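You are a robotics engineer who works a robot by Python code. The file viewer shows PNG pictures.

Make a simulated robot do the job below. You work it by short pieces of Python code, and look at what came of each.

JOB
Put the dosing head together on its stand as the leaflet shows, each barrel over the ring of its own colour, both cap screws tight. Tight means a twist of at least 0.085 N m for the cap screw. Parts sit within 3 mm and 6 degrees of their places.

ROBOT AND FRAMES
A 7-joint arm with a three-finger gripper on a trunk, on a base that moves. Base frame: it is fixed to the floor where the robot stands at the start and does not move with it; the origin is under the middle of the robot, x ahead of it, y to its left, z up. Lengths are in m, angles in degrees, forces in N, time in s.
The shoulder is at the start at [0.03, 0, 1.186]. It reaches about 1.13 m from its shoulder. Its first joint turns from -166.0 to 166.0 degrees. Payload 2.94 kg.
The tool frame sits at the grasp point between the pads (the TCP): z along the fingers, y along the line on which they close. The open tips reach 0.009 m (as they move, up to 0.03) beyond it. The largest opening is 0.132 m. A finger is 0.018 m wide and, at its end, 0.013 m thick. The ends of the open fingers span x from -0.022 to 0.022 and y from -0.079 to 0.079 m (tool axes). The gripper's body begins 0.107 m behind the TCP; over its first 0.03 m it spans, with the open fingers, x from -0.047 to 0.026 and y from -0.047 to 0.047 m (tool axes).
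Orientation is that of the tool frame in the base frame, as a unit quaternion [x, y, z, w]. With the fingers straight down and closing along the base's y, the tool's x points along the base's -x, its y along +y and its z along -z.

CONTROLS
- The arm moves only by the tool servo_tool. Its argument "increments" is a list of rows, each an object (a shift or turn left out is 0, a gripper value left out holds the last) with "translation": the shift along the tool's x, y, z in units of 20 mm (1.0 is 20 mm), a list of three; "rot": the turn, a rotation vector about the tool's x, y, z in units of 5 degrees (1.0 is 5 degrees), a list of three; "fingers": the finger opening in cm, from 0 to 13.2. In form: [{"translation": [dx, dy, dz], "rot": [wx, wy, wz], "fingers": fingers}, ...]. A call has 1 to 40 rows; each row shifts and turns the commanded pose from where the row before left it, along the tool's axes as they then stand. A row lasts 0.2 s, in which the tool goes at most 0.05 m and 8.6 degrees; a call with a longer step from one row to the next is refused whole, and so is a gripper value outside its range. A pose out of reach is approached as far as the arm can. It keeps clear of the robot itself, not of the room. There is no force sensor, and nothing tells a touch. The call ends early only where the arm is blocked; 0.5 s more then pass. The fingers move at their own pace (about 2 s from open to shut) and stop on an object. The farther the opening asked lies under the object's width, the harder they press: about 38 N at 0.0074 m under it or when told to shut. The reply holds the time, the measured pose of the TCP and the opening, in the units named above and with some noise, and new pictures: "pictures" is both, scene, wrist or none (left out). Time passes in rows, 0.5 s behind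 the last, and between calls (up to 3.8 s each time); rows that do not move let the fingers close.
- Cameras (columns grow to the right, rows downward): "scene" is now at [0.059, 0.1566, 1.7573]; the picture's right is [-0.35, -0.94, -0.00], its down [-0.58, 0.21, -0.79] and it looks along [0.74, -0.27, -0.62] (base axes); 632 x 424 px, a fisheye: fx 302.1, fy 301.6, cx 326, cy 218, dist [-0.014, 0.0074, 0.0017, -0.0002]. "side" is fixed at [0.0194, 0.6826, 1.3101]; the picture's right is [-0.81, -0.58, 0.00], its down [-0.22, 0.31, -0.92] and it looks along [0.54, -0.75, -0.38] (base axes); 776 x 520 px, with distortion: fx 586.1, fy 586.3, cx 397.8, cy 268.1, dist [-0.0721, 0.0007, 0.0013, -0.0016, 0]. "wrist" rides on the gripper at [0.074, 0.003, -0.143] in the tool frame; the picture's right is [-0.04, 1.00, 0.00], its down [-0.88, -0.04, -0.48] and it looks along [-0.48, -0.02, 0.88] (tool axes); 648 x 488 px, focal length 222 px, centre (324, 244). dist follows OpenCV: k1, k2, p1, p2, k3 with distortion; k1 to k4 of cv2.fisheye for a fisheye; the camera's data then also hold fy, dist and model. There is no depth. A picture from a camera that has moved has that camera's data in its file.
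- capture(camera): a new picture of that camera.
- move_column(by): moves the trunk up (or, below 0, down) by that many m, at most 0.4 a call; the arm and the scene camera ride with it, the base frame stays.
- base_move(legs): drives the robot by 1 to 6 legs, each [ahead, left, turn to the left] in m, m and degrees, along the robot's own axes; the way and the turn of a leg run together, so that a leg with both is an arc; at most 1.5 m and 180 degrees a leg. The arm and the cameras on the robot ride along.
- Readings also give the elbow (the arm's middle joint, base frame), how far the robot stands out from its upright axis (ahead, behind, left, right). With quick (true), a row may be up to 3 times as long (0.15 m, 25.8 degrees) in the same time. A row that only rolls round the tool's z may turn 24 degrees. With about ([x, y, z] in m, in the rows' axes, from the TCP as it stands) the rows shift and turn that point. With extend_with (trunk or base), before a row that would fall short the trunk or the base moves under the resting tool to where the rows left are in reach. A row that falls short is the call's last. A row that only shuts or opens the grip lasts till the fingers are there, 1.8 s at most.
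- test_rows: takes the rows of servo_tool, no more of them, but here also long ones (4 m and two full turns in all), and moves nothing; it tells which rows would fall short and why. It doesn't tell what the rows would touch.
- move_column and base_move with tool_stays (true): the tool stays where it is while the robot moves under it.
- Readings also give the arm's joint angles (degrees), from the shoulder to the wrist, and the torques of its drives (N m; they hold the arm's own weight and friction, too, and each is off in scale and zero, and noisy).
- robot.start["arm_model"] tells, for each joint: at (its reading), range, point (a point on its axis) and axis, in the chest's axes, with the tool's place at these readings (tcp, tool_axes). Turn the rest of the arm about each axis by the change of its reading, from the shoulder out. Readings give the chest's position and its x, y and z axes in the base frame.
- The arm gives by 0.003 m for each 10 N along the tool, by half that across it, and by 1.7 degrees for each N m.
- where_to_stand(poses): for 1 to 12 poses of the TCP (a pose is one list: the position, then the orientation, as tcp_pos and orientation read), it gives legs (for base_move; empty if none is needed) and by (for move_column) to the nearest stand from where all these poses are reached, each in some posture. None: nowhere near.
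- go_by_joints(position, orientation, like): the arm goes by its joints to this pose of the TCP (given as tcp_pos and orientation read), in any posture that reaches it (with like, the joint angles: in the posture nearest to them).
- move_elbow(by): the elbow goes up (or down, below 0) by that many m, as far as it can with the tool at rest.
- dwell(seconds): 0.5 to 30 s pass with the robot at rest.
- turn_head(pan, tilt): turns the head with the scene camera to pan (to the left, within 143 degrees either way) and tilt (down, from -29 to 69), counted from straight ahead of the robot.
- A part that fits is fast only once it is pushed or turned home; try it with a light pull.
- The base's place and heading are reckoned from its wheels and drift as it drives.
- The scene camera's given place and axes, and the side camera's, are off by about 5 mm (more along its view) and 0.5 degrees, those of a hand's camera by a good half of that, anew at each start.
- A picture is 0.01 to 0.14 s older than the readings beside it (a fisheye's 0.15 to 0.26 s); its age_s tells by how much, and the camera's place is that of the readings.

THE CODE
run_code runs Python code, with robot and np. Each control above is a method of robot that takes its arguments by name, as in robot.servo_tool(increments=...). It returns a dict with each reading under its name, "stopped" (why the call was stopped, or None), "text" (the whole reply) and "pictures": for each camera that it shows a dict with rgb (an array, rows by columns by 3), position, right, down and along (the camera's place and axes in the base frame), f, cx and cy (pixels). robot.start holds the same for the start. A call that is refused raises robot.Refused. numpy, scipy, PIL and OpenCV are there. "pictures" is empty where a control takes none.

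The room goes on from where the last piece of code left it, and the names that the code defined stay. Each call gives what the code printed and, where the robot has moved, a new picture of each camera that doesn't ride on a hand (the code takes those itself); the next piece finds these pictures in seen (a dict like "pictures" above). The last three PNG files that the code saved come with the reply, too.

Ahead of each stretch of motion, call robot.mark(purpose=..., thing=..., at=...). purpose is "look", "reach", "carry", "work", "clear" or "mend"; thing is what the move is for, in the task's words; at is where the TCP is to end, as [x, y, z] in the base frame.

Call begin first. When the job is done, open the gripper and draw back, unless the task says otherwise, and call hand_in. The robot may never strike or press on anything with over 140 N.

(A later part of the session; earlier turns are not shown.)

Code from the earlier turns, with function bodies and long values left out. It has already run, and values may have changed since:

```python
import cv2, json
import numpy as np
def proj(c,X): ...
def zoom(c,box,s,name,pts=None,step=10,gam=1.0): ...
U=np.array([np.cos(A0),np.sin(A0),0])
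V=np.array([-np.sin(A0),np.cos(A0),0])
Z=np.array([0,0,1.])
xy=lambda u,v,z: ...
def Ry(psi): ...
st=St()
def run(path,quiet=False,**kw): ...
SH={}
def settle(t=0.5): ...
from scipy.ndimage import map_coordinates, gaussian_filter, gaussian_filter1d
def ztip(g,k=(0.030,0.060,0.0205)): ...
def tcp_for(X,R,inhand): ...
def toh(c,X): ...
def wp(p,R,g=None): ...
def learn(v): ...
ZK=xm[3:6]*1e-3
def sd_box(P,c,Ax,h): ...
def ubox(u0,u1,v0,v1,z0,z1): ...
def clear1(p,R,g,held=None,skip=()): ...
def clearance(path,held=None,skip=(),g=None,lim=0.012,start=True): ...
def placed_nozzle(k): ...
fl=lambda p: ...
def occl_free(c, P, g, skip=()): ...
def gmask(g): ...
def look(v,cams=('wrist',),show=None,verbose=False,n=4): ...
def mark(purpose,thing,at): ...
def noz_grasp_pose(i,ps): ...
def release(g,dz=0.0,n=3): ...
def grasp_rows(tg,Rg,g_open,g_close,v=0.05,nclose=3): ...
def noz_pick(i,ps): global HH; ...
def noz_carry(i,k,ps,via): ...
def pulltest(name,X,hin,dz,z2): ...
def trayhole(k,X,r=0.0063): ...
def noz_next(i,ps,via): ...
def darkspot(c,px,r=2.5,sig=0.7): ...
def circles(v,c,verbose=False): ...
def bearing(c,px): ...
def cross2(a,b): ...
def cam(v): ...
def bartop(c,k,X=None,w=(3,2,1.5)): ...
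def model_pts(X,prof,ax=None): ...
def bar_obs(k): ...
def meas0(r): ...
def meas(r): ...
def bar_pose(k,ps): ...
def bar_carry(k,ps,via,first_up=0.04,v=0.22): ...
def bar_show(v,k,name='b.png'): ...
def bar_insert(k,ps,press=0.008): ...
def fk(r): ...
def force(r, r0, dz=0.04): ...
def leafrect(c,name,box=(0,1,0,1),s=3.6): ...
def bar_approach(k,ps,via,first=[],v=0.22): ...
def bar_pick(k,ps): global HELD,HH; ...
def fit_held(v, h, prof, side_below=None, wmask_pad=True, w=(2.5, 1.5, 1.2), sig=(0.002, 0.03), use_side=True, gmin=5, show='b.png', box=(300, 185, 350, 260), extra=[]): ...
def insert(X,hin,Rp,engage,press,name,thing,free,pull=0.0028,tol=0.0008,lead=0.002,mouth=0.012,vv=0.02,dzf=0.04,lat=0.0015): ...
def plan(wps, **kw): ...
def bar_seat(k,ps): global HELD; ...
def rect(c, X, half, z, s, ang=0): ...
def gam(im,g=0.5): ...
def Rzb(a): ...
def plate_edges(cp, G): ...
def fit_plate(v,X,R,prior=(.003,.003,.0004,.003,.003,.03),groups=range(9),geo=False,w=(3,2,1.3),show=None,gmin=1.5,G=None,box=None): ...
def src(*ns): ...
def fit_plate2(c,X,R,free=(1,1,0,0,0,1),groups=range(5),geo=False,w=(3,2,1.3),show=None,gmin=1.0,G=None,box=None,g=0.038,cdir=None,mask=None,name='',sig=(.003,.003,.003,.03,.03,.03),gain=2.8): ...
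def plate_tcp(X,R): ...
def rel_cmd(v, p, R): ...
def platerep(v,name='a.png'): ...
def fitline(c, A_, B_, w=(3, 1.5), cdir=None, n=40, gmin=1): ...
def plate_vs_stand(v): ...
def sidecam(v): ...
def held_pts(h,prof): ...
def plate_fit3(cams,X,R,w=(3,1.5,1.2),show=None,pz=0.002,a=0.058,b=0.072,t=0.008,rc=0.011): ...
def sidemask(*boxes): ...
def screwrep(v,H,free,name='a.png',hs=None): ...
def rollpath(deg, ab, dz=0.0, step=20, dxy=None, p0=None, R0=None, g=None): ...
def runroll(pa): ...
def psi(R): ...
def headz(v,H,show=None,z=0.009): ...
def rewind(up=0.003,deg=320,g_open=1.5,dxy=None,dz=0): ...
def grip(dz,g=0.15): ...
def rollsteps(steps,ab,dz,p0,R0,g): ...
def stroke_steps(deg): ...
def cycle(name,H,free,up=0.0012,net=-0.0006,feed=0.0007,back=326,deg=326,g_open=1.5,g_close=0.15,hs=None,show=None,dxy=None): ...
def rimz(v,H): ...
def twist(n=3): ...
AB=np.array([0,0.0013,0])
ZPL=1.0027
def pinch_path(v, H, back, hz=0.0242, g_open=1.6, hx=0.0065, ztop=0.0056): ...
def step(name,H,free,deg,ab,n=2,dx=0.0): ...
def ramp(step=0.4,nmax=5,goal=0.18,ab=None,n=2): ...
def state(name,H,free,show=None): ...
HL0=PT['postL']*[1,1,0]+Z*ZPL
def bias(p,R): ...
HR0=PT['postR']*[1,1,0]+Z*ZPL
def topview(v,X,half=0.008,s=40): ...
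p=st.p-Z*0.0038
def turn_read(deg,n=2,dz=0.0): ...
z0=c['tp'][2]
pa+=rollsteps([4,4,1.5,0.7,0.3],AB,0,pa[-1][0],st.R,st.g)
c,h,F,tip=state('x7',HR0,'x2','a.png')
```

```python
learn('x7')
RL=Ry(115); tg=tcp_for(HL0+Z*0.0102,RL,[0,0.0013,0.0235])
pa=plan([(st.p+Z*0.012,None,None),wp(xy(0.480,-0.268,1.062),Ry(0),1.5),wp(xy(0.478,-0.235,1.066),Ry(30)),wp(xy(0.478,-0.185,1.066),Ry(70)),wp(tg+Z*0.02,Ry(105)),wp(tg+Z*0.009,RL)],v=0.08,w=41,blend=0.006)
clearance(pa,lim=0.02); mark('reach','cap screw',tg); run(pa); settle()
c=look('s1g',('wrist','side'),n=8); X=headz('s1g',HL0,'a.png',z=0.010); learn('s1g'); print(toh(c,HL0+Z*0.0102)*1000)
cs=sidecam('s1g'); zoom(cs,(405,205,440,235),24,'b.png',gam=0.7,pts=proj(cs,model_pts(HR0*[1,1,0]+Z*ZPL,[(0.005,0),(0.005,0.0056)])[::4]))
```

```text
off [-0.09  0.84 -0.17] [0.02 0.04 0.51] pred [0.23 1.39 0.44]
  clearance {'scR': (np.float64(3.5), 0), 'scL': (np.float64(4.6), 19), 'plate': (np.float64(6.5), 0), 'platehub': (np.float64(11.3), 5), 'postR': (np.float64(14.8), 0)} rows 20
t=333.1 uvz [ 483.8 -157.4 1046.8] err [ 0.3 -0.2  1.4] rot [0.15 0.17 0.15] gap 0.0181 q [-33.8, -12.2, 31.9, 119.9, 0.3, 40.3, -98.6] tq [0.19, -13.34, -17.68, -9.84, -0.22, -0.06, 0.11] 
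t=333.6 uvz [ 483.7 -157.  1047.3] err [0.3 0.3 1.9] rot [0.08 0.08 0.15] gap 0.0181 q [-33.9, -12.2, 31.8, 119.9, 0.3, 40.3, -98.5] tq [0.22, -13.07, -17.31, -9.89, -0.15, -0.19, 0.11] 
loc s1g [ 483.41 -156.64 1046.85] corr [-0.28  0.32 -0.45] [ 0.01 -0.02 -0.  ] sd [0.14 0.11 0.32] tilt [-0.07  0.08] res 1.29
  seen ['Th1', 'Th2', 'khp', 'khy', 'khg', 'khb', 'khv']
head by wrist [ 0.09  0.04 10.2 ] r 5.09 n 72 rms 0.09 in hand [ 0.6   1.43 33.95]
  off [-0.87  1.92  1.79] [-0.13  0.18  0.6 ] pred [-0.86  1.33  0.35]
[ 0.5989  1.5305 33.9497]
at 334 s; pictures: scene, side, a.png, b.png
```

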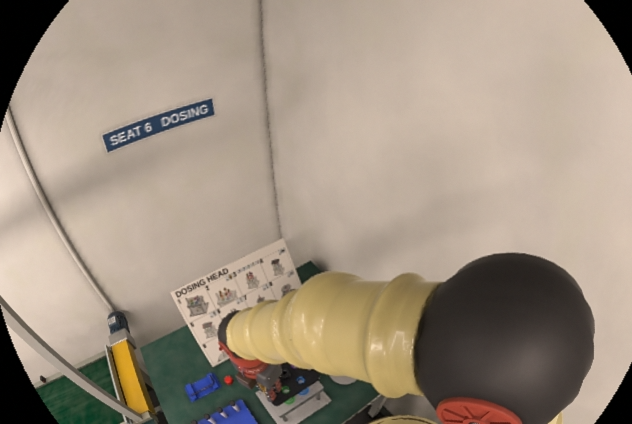

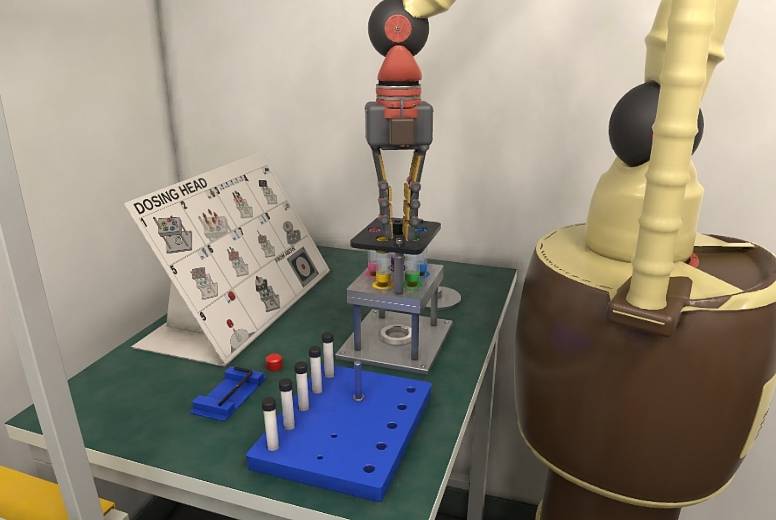

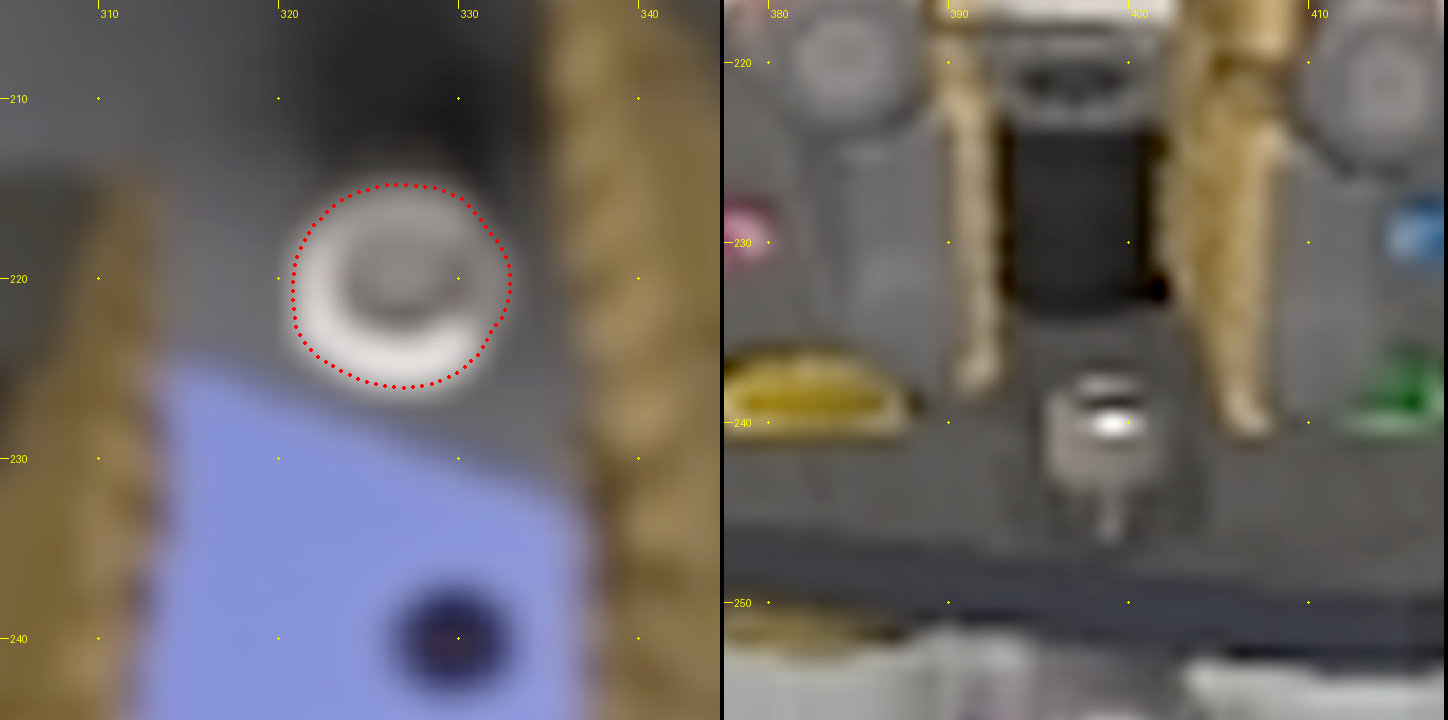

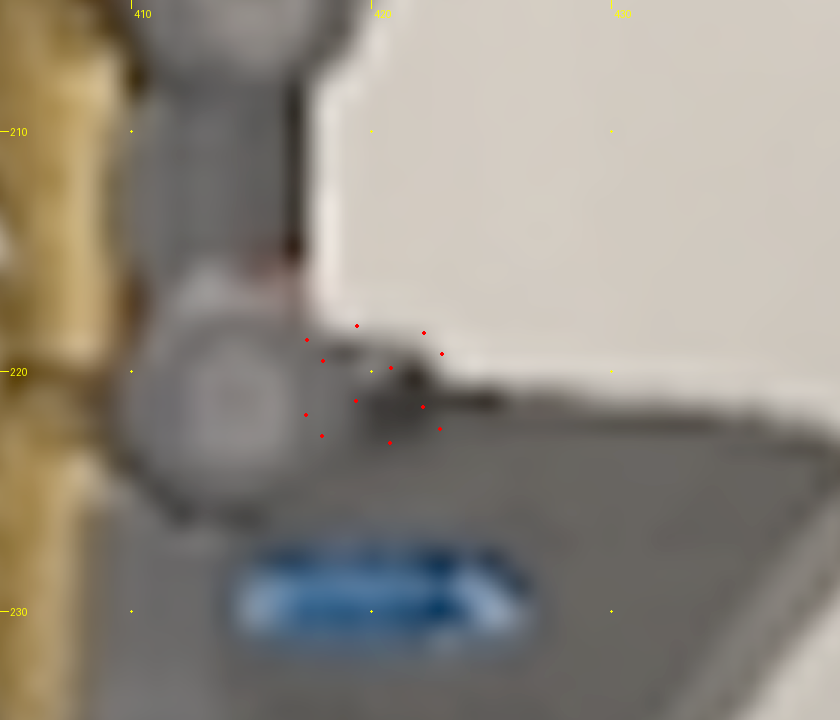

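```python
q,Q,_=wp(tcp_for(HL0+Z*0.0102,RL,[0,0.0013,0.024]),RL); q2,_=rel_cmd('s1g',tcp_for(HL0+Z*0.0102,RL,[0,0.0013,0.024]),RL); q=(q+q2)/2
pa=plan([(q,Q,None)],v=0.025)+[(q,Q,0.25)]*2; pa+=rollsteps(stroke_steps(262),AB,-0.0008,q,Q,0.25)
mark('work','cap screw',HL0+Z*0.033); run(pa); c=screwrep('s1h0',HL0,'s1g',None); hz=rimz('s1h0',HL0); exp=0.0102-0.00073
for i in (1,2,3):
    F=force(st.last,SH['s1g']['r']); g=st.last['finger_gap']
    if g<0.0044 or abs(hz-exp)>0.0013: print('check',g,hz,exp); break
    neutral=c['tp'][2]-F[2]/2300; want=ZPL+exp-0.00091+0.024   # where the present command would rest, and where the stroke should end
    net=float(np.clip(0.6*(want+0.00091-neutral)-0.00091,-0.003,0.002)); print('net',round(net*1000,2))
    c=cycle('s1h%d'%i,HL0,'s1g',up=0.001,net=net,feed=0.00091,back=328,deg=328,g_open=1.6,g_close=0.25,show='a.png'); hz=rimz('s1h%d'%i,HL0); exp-=0.00091
```

```text
t=338.9 uvz [ 481.6 -157.  1035. ] err [ 0.2 -0.3 -0.1] rot [ 0.17  0.19 -0.08] gap 0.0047 q [-33.9, -11.6, 32.6, 120.3, 0.4, 38.5, 163.4] tq [1.32, -13.33, -16.55, -8.76, -0.63, -0.16, 0.05] 
loc s1h0 [ 481.42 -156.67 1034.5 ] corr [-0.15  0.35 -0.5 ] [-0.    0.07  0.4 ] sd [0.17 0.22 0.37] tilt [-0.1   0.22] res 0.56
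  seen ['sp', 'Th1', 'Th2', 'Th3', 'Th5', 'Th4', 'khp', 'khy']
head top - hole [0.0232 0.2267 8.0986] force [-0.4  2.6  1.5]
  in-hand z 23.38 head top 8.42 tips over plate 3.77
net 0.48
t=348.8 uvz [ 481.6 -156.8 1034.9] err [ 0.2 -0.1 -0.7] rot [-0.19  0.26 -0.08] gap 0.0047 q [-34.1, -11.6, 32.8, 120.0, 0.1, 38.8, 164.0] tq [0.93, -12.97, -17.52, -9.98, -0.39, -0.72, 0.06] 
loc s1h1 [ 481.53 -156.38 1034.63] corr [-0.1   0.46 -0.27] [0.04 0.04 0.06] sd [0.16 0.23 0.38] tilt [-0.14 -0.09] res 0.64
  seen ['sp', 'Th1', 'Th2', 'Th3', 'Th5', 'Th4', 'khp', 'khy']
head top - hole [0.1109 0.3858 8.2291] force [-1.9  0.8  1.7]
  in-hand z 29.12 head top 2.81 tips over plate 3.89
check 0.0047 0.0028101613337550013 0.008560000000000002
at 349 s; pictures: scene, side, a.png
```

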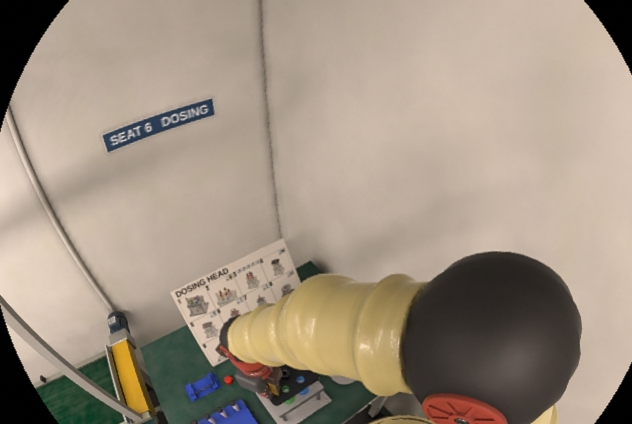

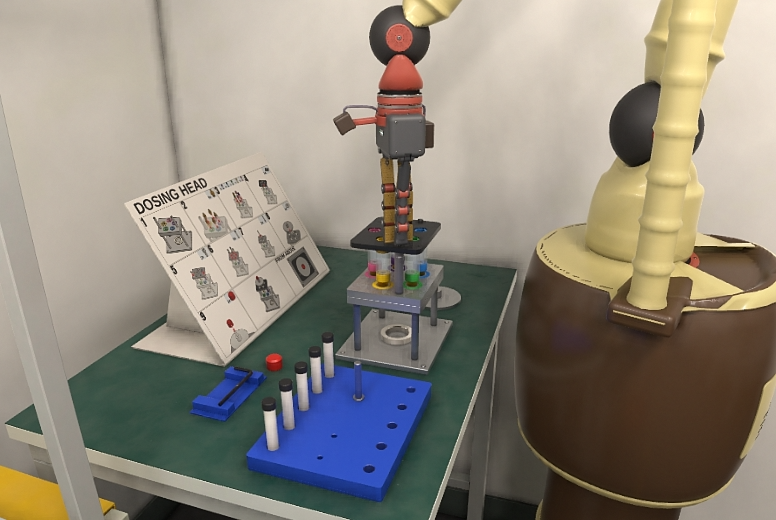

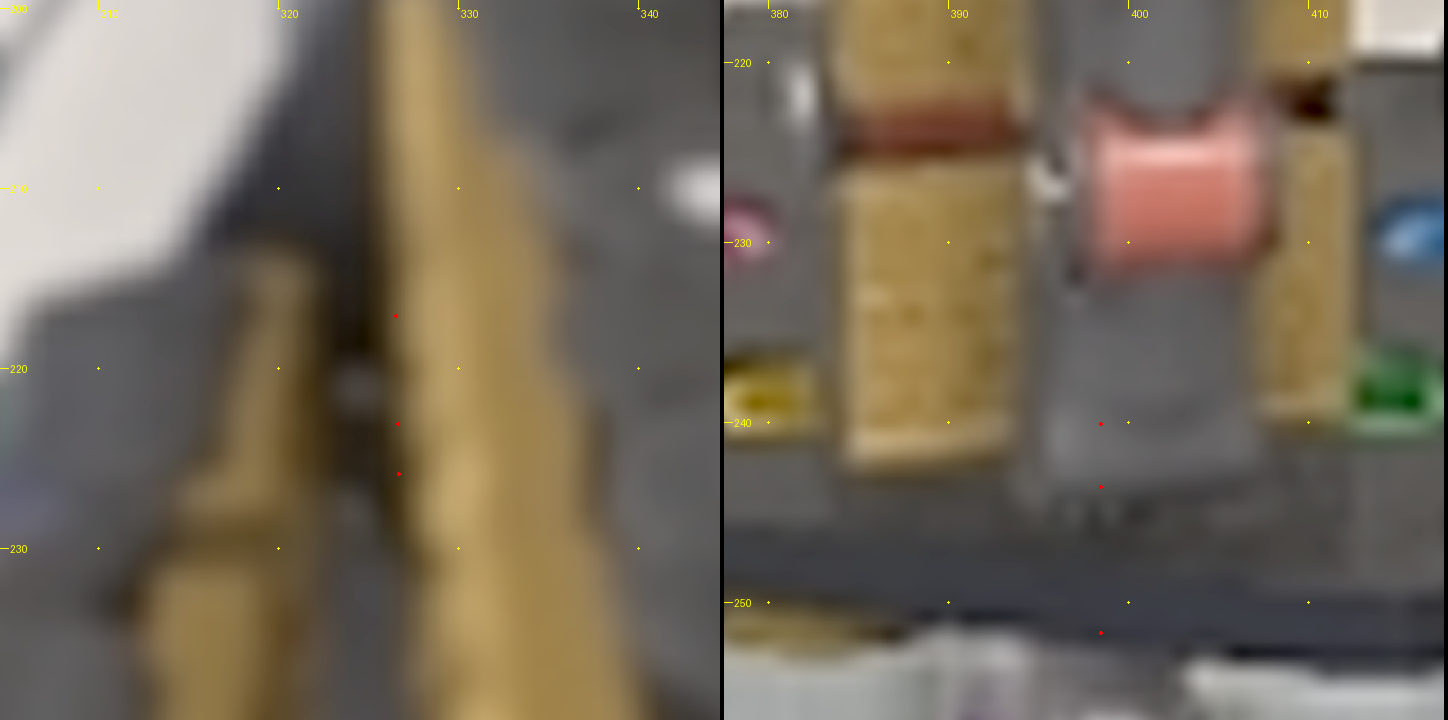

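```python
def spot(v):
    g=cam(v)['rgb'][:,:,2].astype(float); sub=gaussian_filter(cv2.resize(g[216:226,322:327],None,fx=10,fy=10,interpolation=cv2.INTER_CUBIC),5); k=np.unravel_index(np.argmax(sub),sub.shape); return 216+(k[0]+.5)/10-.5
print([(v,spot(v)) for v in ('s1e1','s1e2','s1h0','s1h1')])
for i in (2,3):
    F=force(st.last,SH['s1g']['r']); g=st.last['finger_gap']
    if g<0.0044: print('check',g); break
    neutral=c['tp'][2]-F[2]/2300; want=ZPL+exp-0.00091+0.024
    net=float(np.clip(0.6*(want+0.00091-neutral)-0.00091,-0.003,0.002)); print('net',round(net*1000,2))
    c=cycle('s1h%d'%i,HL0,'s1g',up=0.001,net=net,feed=0.00091,back=328,deg=328,g_open=1.6,g_close=0.25,show='a.png'); exp-=0.00091; print('spot',spot('s1h%d'%i),'expected head top',exp*1000,'tips',(c['tp'][2]-ztip(st.last['finger_gap'],ZK)-ZPL)*1000)
```

```text
[('s1e1', np.float64(220.85)), ('s1e2', np.float64(220.95)), ('s1h0', np.float64(221.45)), ('s1h1', np.float64(221.15))]
net -0.09
t=358.7 uvz [ 482.8 -156.4 1034.1] err [ 1.4  0.4 -1.4] rot [ 0.14  0.42 -0.33] gap 0.0047 q [-33.8, -11.5, 33.0, 119.9, 0.6, 38.7, 163.6] tq [0.82, -13.27, -18.3, -10.48, -0.62, -1.04, 0.09] 
loc s1h2 [ 481.66 -156.62 1033.24] corr [-1.16 -0.25 -0.86] [-0.11  0.03  0.35] sd [0.15 0.28 0.48] tilt [-0.29  0.08] res 0.69
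  seen ['sp', 'Th1', 'Th2', 'Th3', 'Th5', 'Th4', 'khp', 'khy']
head top - hole [0.1864 0.2168 6.8351] force [-3.1  1.5  1.4]
spot 221.15 expected head top 7.650000000000001 tips 2.703633151466933
net 0.12
t=368.6 uvz [ 482.9 -156.3 1034.1] err [ 1.5  0.5 -1.5] rot [ 0.02  0.4  -0.33] gap 0.0047 q [-34.0, -11.6, 33.2, 119.7, 0.3, 38.9, 163.9] tq [0.64, -13.66, -18.53, -10.97, -0.47, -1.24, 0.08] 
loc s1h3 [ 481.73 -156.48 1033.63] corr [-1.13 -0.2  -0.47] [-0.17  0.02  0.18] sd [0.16 0.26 0.4 ] tilt [-0.26 -0.08] res 0.61
  seen ['sp', 'Th1', 'Th2', 'Th3', 'Th5', 'Th4', 'khp', 'khy', 'khv']
head top - hole [0.2574 0.2887 7.2305] force [-3.5  0.6  1.1]
spot 220.65 expected head top 6.740000000000001 tips 3.095757277402189
at 369 s; pictures: scene, side, a.png
```

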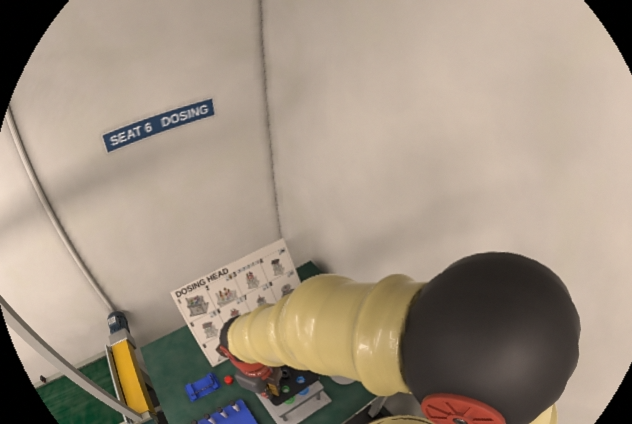

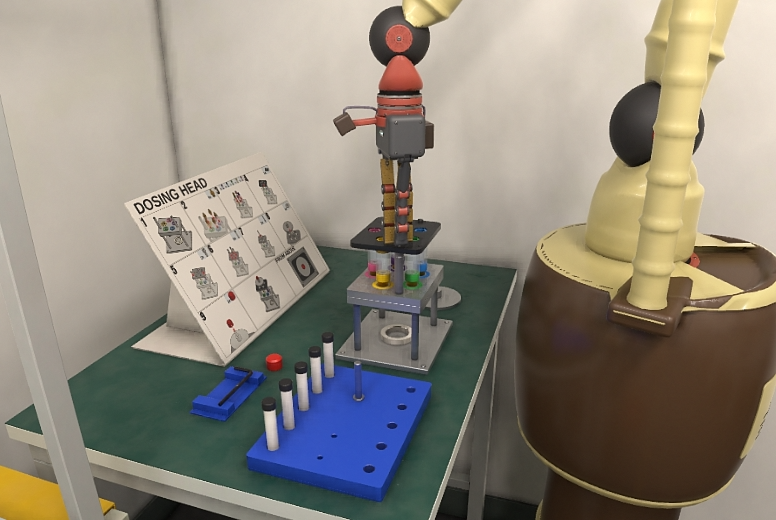

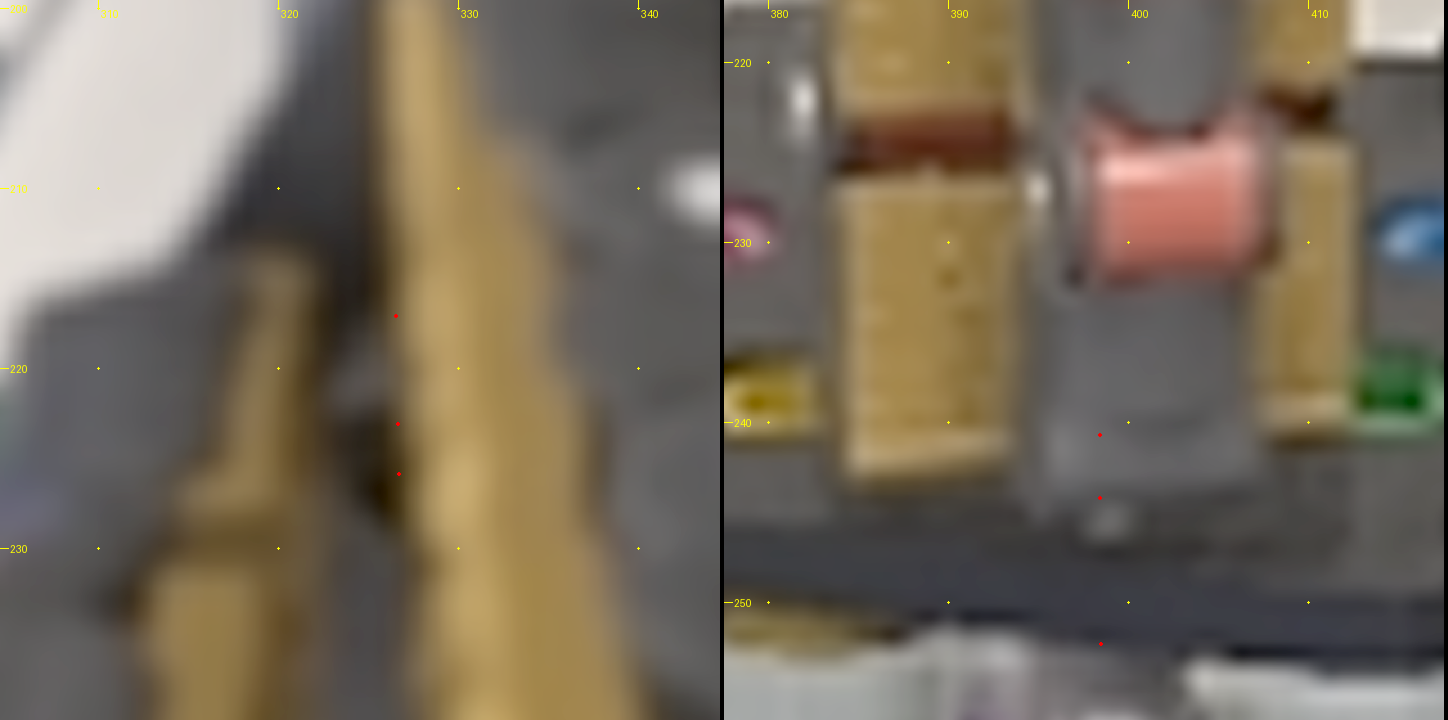

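```python
R=st.R; p=st.p+Z*0.0005; pa=[(st.p,R,1.6),(p,R,1.6)]+rollpath(-329,AB,step=23,p0=p,R0=R,g=1.6,dxy=-U*0.0006,dz=-0.0005); run(pa)
c=look('s1i',('wrist','side'),n=6); X=headz('s1i',HL0,'a.png',z=0.007); print(force(st.last,SH['s1g']['r']))
h=toh(c,HL0+Z*0.0068); print(h*1000); assert abs(h[0])<0.0015 and abs(h[1]-0.0013)<0.0015
run(grip(float(np.clip(0.0234-h[2],-0.003,0.002)),0.15)); c,h,F,tip=state('s1j',HL0,'s1g')
```

```text
t=373.1 uvz [ 483.4 -156.9 1036.6] err [ 1.9 -0.4  0.7] rot [ 0.34  0.09 -0.06] gap 0.0158 q [-33.9, -12.1, 33.3, 119.9, 0.5, 38.6, -165.7] tq [0.25, -13.6, -17.74, -9.24, -0.09, -0.19, 0.1] 
loc s1i [ 482.16 -156.67 1034.78] corr [-1.24  0.19 -1.82] [-0.11 -0.02 -0.05] sd [0.17 0.2  0.35] tilt [0.06 0.23] res 0.45
  seen ['sp', 'Th1', 'Th2', 'Th3', 'Th5', 'Th4', 'khy', 'khb', 'khv']
head by wrist [-0.    0.34  6.24] r 5.01 n 72 rms 0.13 in hand [ 0.01  0.87 25.84]
[ 0.3 -0.2 -0.3]
[ 0.0022  1.2089 25.2735]
t=374.5 uvz [ 483.2 -156.2 1032.3] err [ 1.7  0.3 -1.8] rot [ 0.47  0.19 -0.06] gap 0.005 q [-33.8, -11.8, 33.4, 119.8, 0.7, 38.4, -165.7] tq [-0.3, -13.9, -17.49, -8.97, -0.28, -0.07, 0.1] 
loc s1j [ 482.2  -156.29 1032.24] corr [-1.   -0.12 -0.06] [-0.13  0.02 -0.01] sd [0.14 0.18 0.34] tilt [-0.07  0.34] res 0.49
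  seen ['sp', 'Th1', 'Th2', 'Th3', 'Th5', 'Th4', 'khp', 'khy', 'khv']
  head in hand [ 0.01  1.63 23.93] tips over plate 1.66 force [ 0.5  0.5 -0.5]
at 375 s; pictures: scene, side, a.png
```

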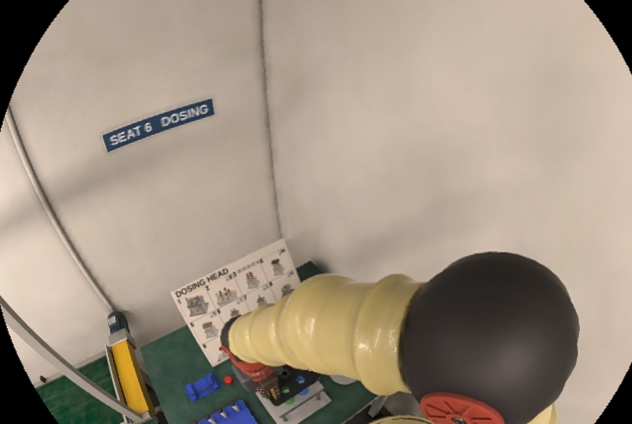

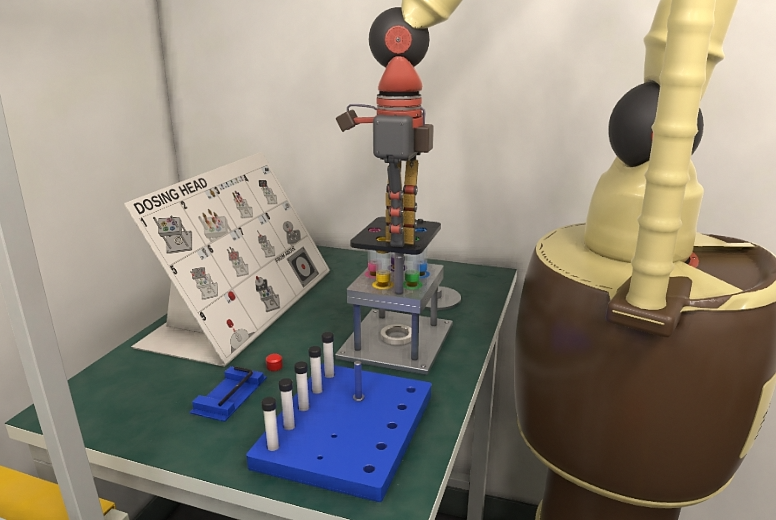

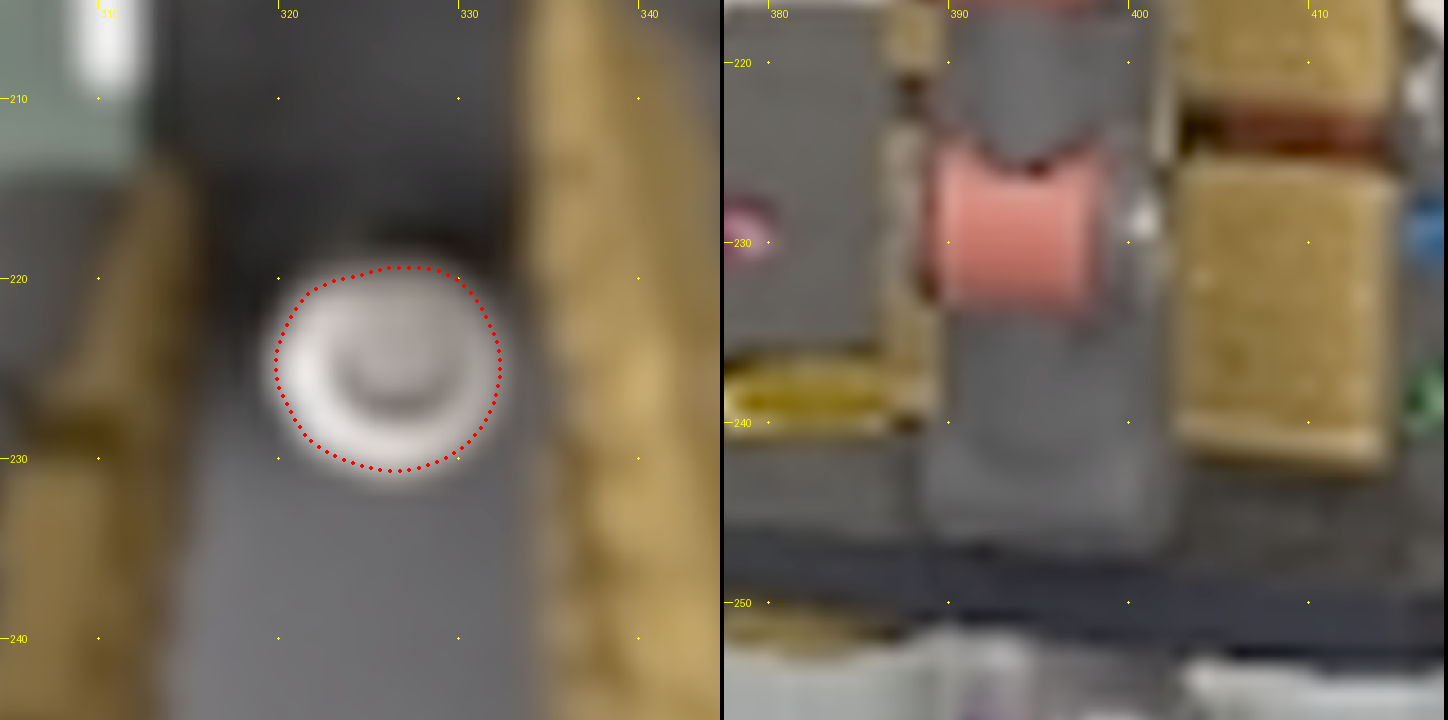

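```python
def turn_read(deg,n=1,dz=0.0,free='s1g'):
    end=[5,2,0.8,0.3] if deg>20 else [1.5,0.7,0.3]; rest=deg-sum(end); k=int(np.ceil(rest/(18 if deg>60 else 10))); steps=[rest/k]*k+end
    run(rollsteps(steps,AB,dz,st.p,st.R,st.g),quiet=True); t0=st.last['joint torques'][6]-0.094; t=twist(n); print('  first %.2f'%t0,'force',force(st.last,SH[free]['r']),'z %.1f'%(meas(st.last)[0][2]*1000)); return (t*n+t0)/(n+1),st.last['finger_gap']
mark('work','cap screw',HL0+Z*0.029)
for d in (150,45,35,35,30,30):
    t,g=turn_read(d)
    if t>0.085 or g<0.004: break
c,h,F,tip=state('s1k',HL0,'s1g','a.png')
```

```text
twist [0.12] -> 0.026 gap 0.0047 q7 -14.2
  first -0.13 force [ 1.4 -2.1 -1.6] z 1033.1
  twist [-0.01] -> -0.104 gap 0.0047 q7 30.0
  first -0.05 force [ 1.2 -2.7 -2. ] z 1031.7
  twist [0.11] -> 0.016 gap 0.0047 q7 64.3
  first -0.11 force [-2.5  0.4 -0.7] z 1034.2
  twist [0.11] -> 0.016 gap 0.0047 q7 99.6
  first 0.02 force [-3.3  1.  -0.7] z 1032.8
  twist [0.02] -> -0.074 gap 0.0047 q7 130.0
  first -0.17 force [-3.2  0.5 -0.4] z 1032.5
  twist [0.11] -> 0.016 gap 0.0047 q7 159.3
  first 0.03 force [-2.1  2.8 -1.4] z 1031.8
loc s1k [ 481.53 -156.78 1031.83] corr [-0.64  0.33  0.03] [-0.01  0.02  0.02] sd [0.15 0.22 0.28] tilt [-0.28  0.18] res 0.51
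  seen ['sp', 'Th1', 'Th2', 'Th3', 'Th5', 'Th4', 'khp', 'khy', 'khv']
  head in hand [ 0.01  1.35 23.53] tips over plate 1.30 force [-2.1  2.8 -1.4]
at 388 s; pictures: scene, side, a.png
```

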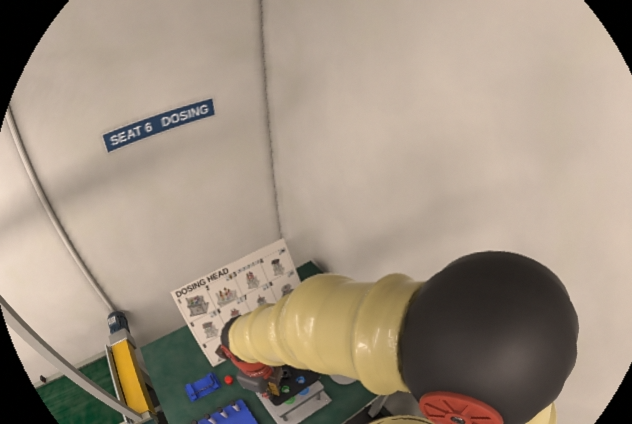

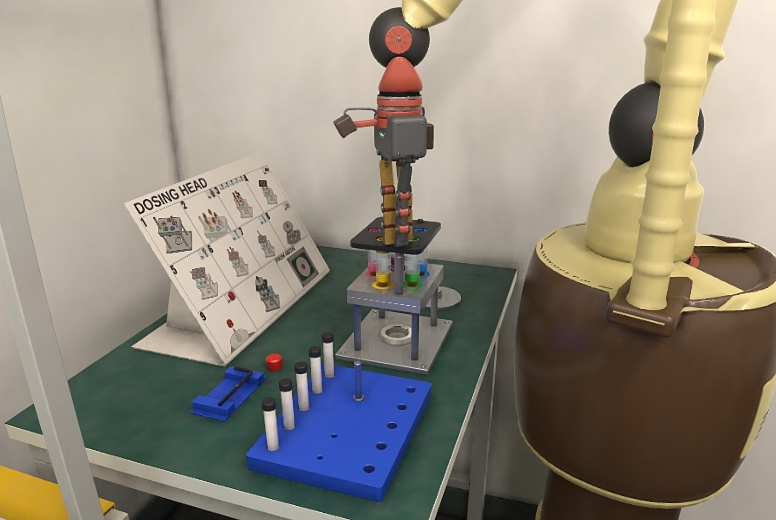

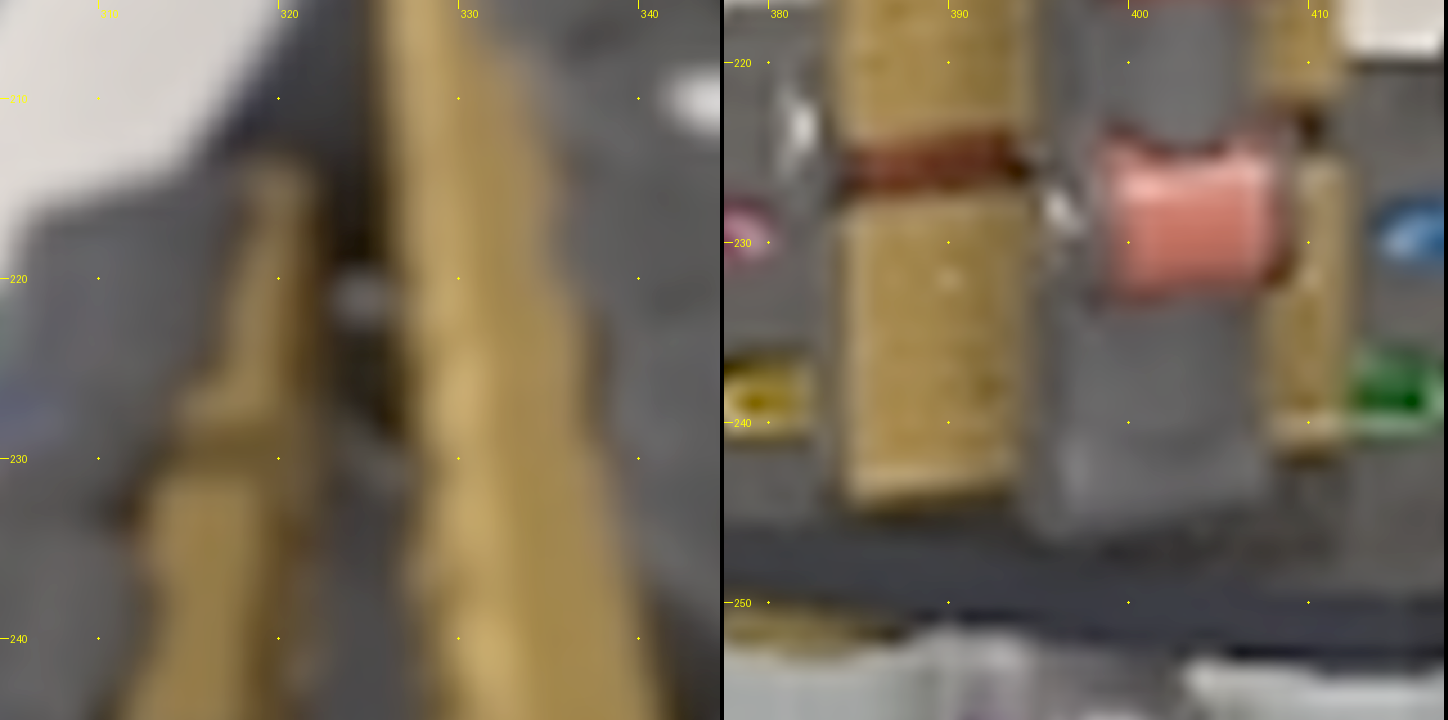

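```python
R=st.R; p=st.p+Z*0.0005; pa=[(st.p,R,1.6),(p,R,1.6)]+rollpath(-250,AB,step=23,p0=p,R0=R,g=1.6,dxy=-U*0.0004+V*0.0003,dz=-0.0003); run(pa)
c=look('s1l',('wrist','side'),n=6); X=headz('s1l',HL0,'a.png',z=0.006); F=force(st.last,SH['s1g']['r']); print(F)
h=toh(c,HL0+Z*0.0058); print(h*1000); assert abs(h[0])<0.0015 and abs(h[1]-0.0013)<0.0015
run(grip(float(np.clip(0.0238-h[2],-0.003,0.002)),0.15)); c,h,F,tip=state('s1m',HL0,'s1g')
```

```text
t=392.1 uvz [ 484.  -157.9 1033.5] err [ 1.5 -0.7 -1.2] rot [ 0.24 -0.1  -0.13] gap 0.0163 q [-33.6, -11.7, 33.3, 119.8, 0.4, 38.4, -90.8] tq [0.33, -13.04, -17.61, -9.39, -0.1, -0.07, 0.1] 
loc s1l [ 482.58 -157.82 1033.23] corr [-1.44  0.08 -0.27] [-0.04 -0.01 -0.03] sd [0.14 0.1  0.32] tilt [0.1  0.21] res 0.51
  seen ['Th2', 'Th3', 'khp', 'khy', 'khb', 'khv']
head by wrist [0.09 0.02 5.86] r 5.12 n 72 rms 0.10 in hand [-0.06  0.29 24.67]
[ 0.5 -0.  -0.3]
[-0.06    0.3834 24.7282]
t=393.5 uvz [ 485.3 -157.5 1032.5] err [ 2.8 -0.3 -1.3] rot [ 0.32 -0.18 -0.13] gap 0.0052 q [-33.7, -11.7, 33.4, 119.8, 0.5, 38.2, -90.7] tq [0.13, -13.4, -16.16, -7.08, -0.2, 0.74, 0.07] 
loc s1m [ 483.65 -157.49 1032.63] corr [-1.66 -0.02  0.13] [-0.   -0.    0.07] sd [0.15 0.1  0.34] tilt [0.16 0.32] res 1.66
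  seen ['khp', 'khy', 'khg', 'khb', 'khv']
  head in hand [-0.02  1.55 24.33] tips over plate 2.03 force [3.1 1.1 0. ]
at 394 s; pictures: scene, side, a.png
```

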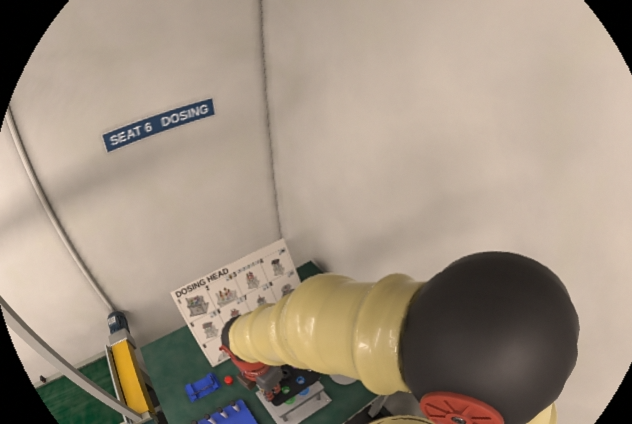

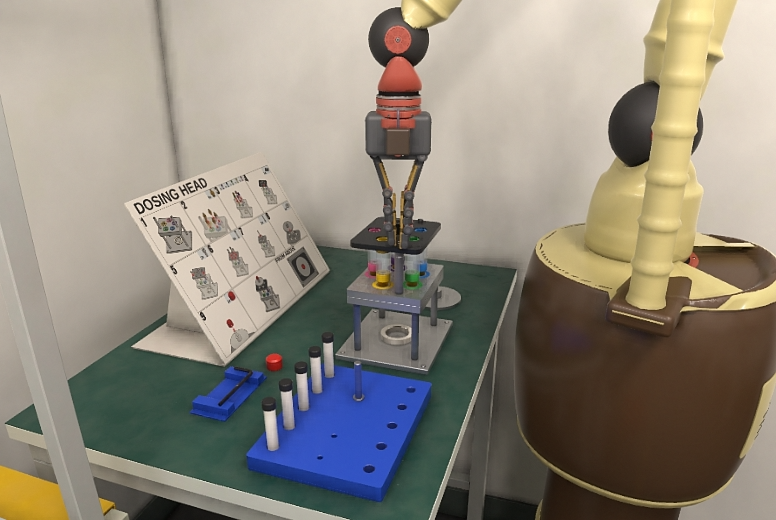

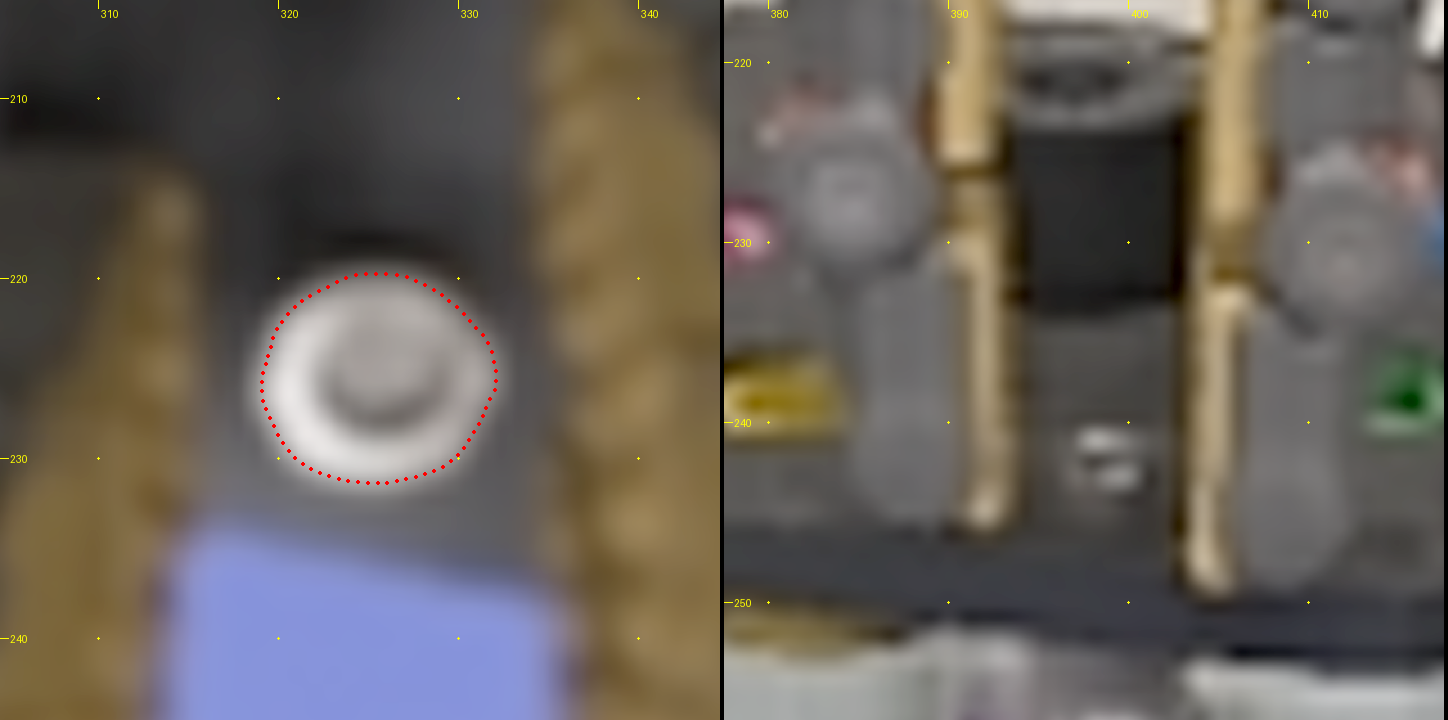

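```python
for d in (25,25,25,25,25):
    t,g=turn_read(d,n=2)
    if t>0.085 or g<0.004: break
c,h,F,tip=state('s1n',HL0,'s1g','a.png')
```

```text
twist [0.14, 0.09] -> 0.021 gap 0.0047 q7 -65.7
  first 0.06 force [ 1.3 -1.6  1.1] z 1033.6
  twist [0.06, 0.12] -> -0.004 gap 0.0047 q7 -40.0
  first -0.02 force [ 1.1 -2.3  1.7] z 1032.3
  twist [0.21, 0.19] -> 0.106 gap 0.0047 q7 -14.8
  first 0.15 force [ 1.8 -2.5  0.9] z 1032.3
loc s1n [ 483.45 -159.16 1032.56] corr [0.1  0.21 0.26] [-0.03  0.03 -0.06] sd [0.19 0.15 0.22] tilt [ 0.01 -0.37] res 1.2
  seen ['sp', 'dtop', 'Th1', 'Th2', 'Th3', 'Th5', 'Th4', 'khp', 'khg', 'khb', 'khv']
  head in hand [ 0.22  1.95 24.25] tips over plate 2.02 force [ 1.8 -2.5  0.9]
at 401 s; pictures: scene, side, a.png
```

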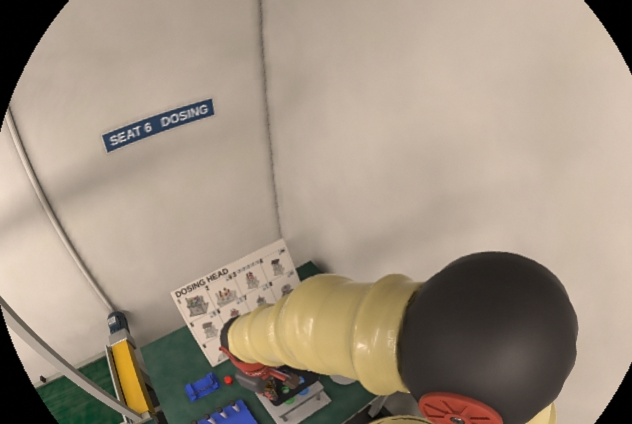

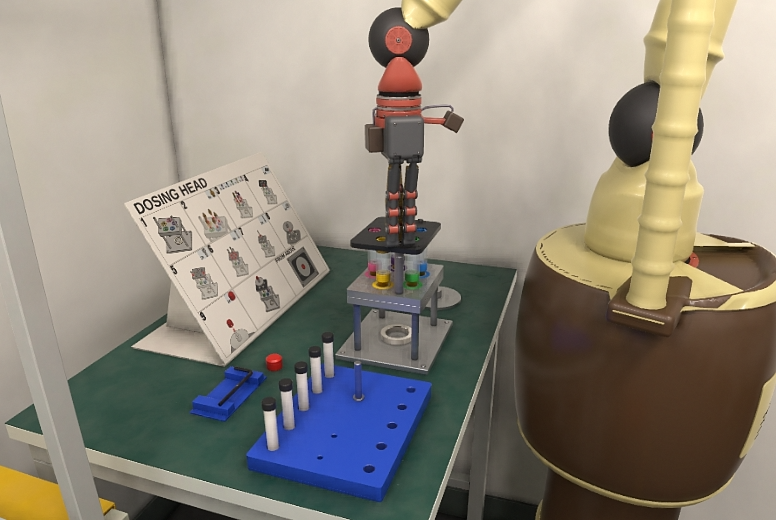

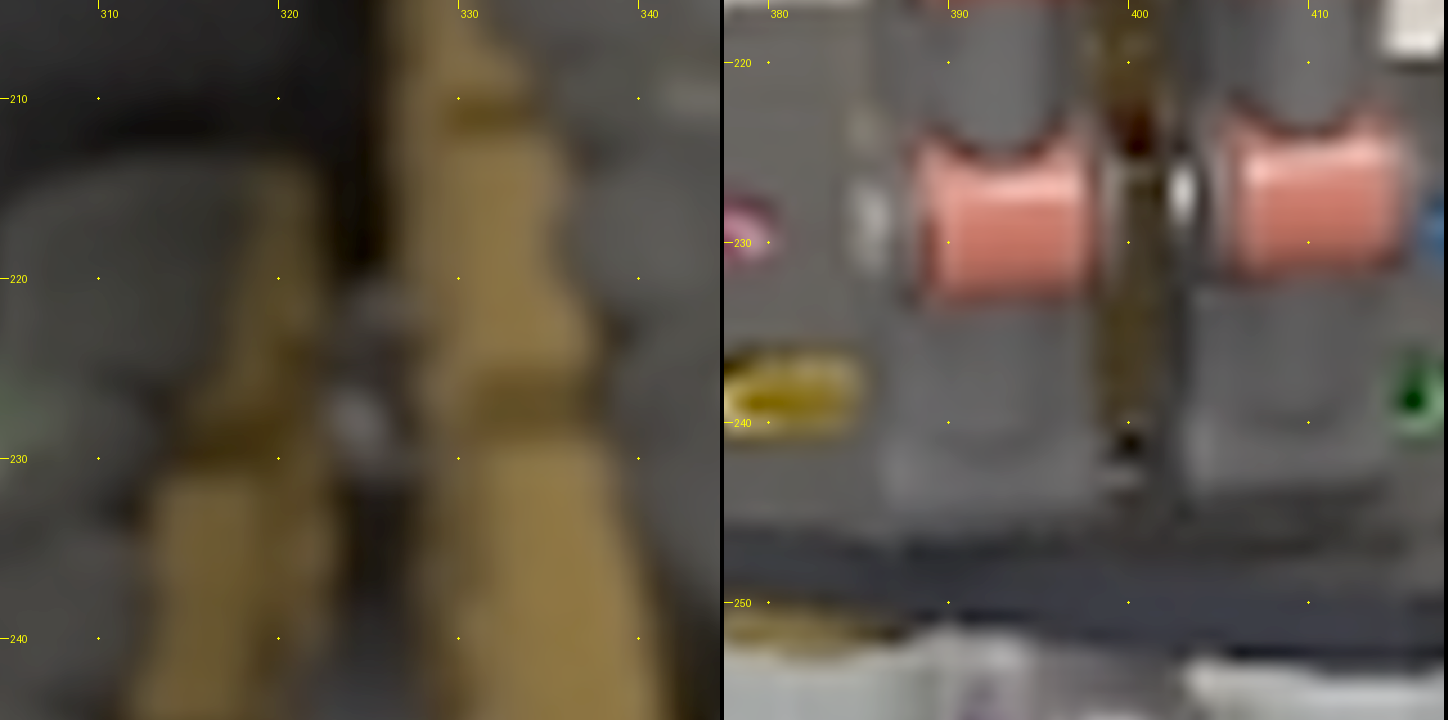

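```python
for d in (10,10,10):
    t,g=turn_read(d,n=3)
    if t>0.15 or g<0.0042: break
c,h,F,tip=state('s1o',HL0,'s1g','a.png')
```

```text
twist [0.31, 0.3, 0.19] -> 0.173 gap 0.0052 q7 -5.1
  first 0.25 force [ 3.7 -5.4  0.8] z 1032.2
loc s1o [ 483.52 -159.28 1032.44] corr [-0.68 -0.28  0.24] [-0.01 -0.03 -0.07] sd [0.18 0.15 0.21] tilt [-0.08 -0.24] res 1.5
  seen ['sp', 'dtop', 'Th1', 'Th2', 'Th3', 'Th5', 'Th4', 'khp', 'khg', 'khb', 'khv']
  head in hand [ 0.56  1.95 24.13] tips over plate 1.83 force [ 3.7 -5.4  0.8]
at 403 s; pictures: scene, side, a.png
```

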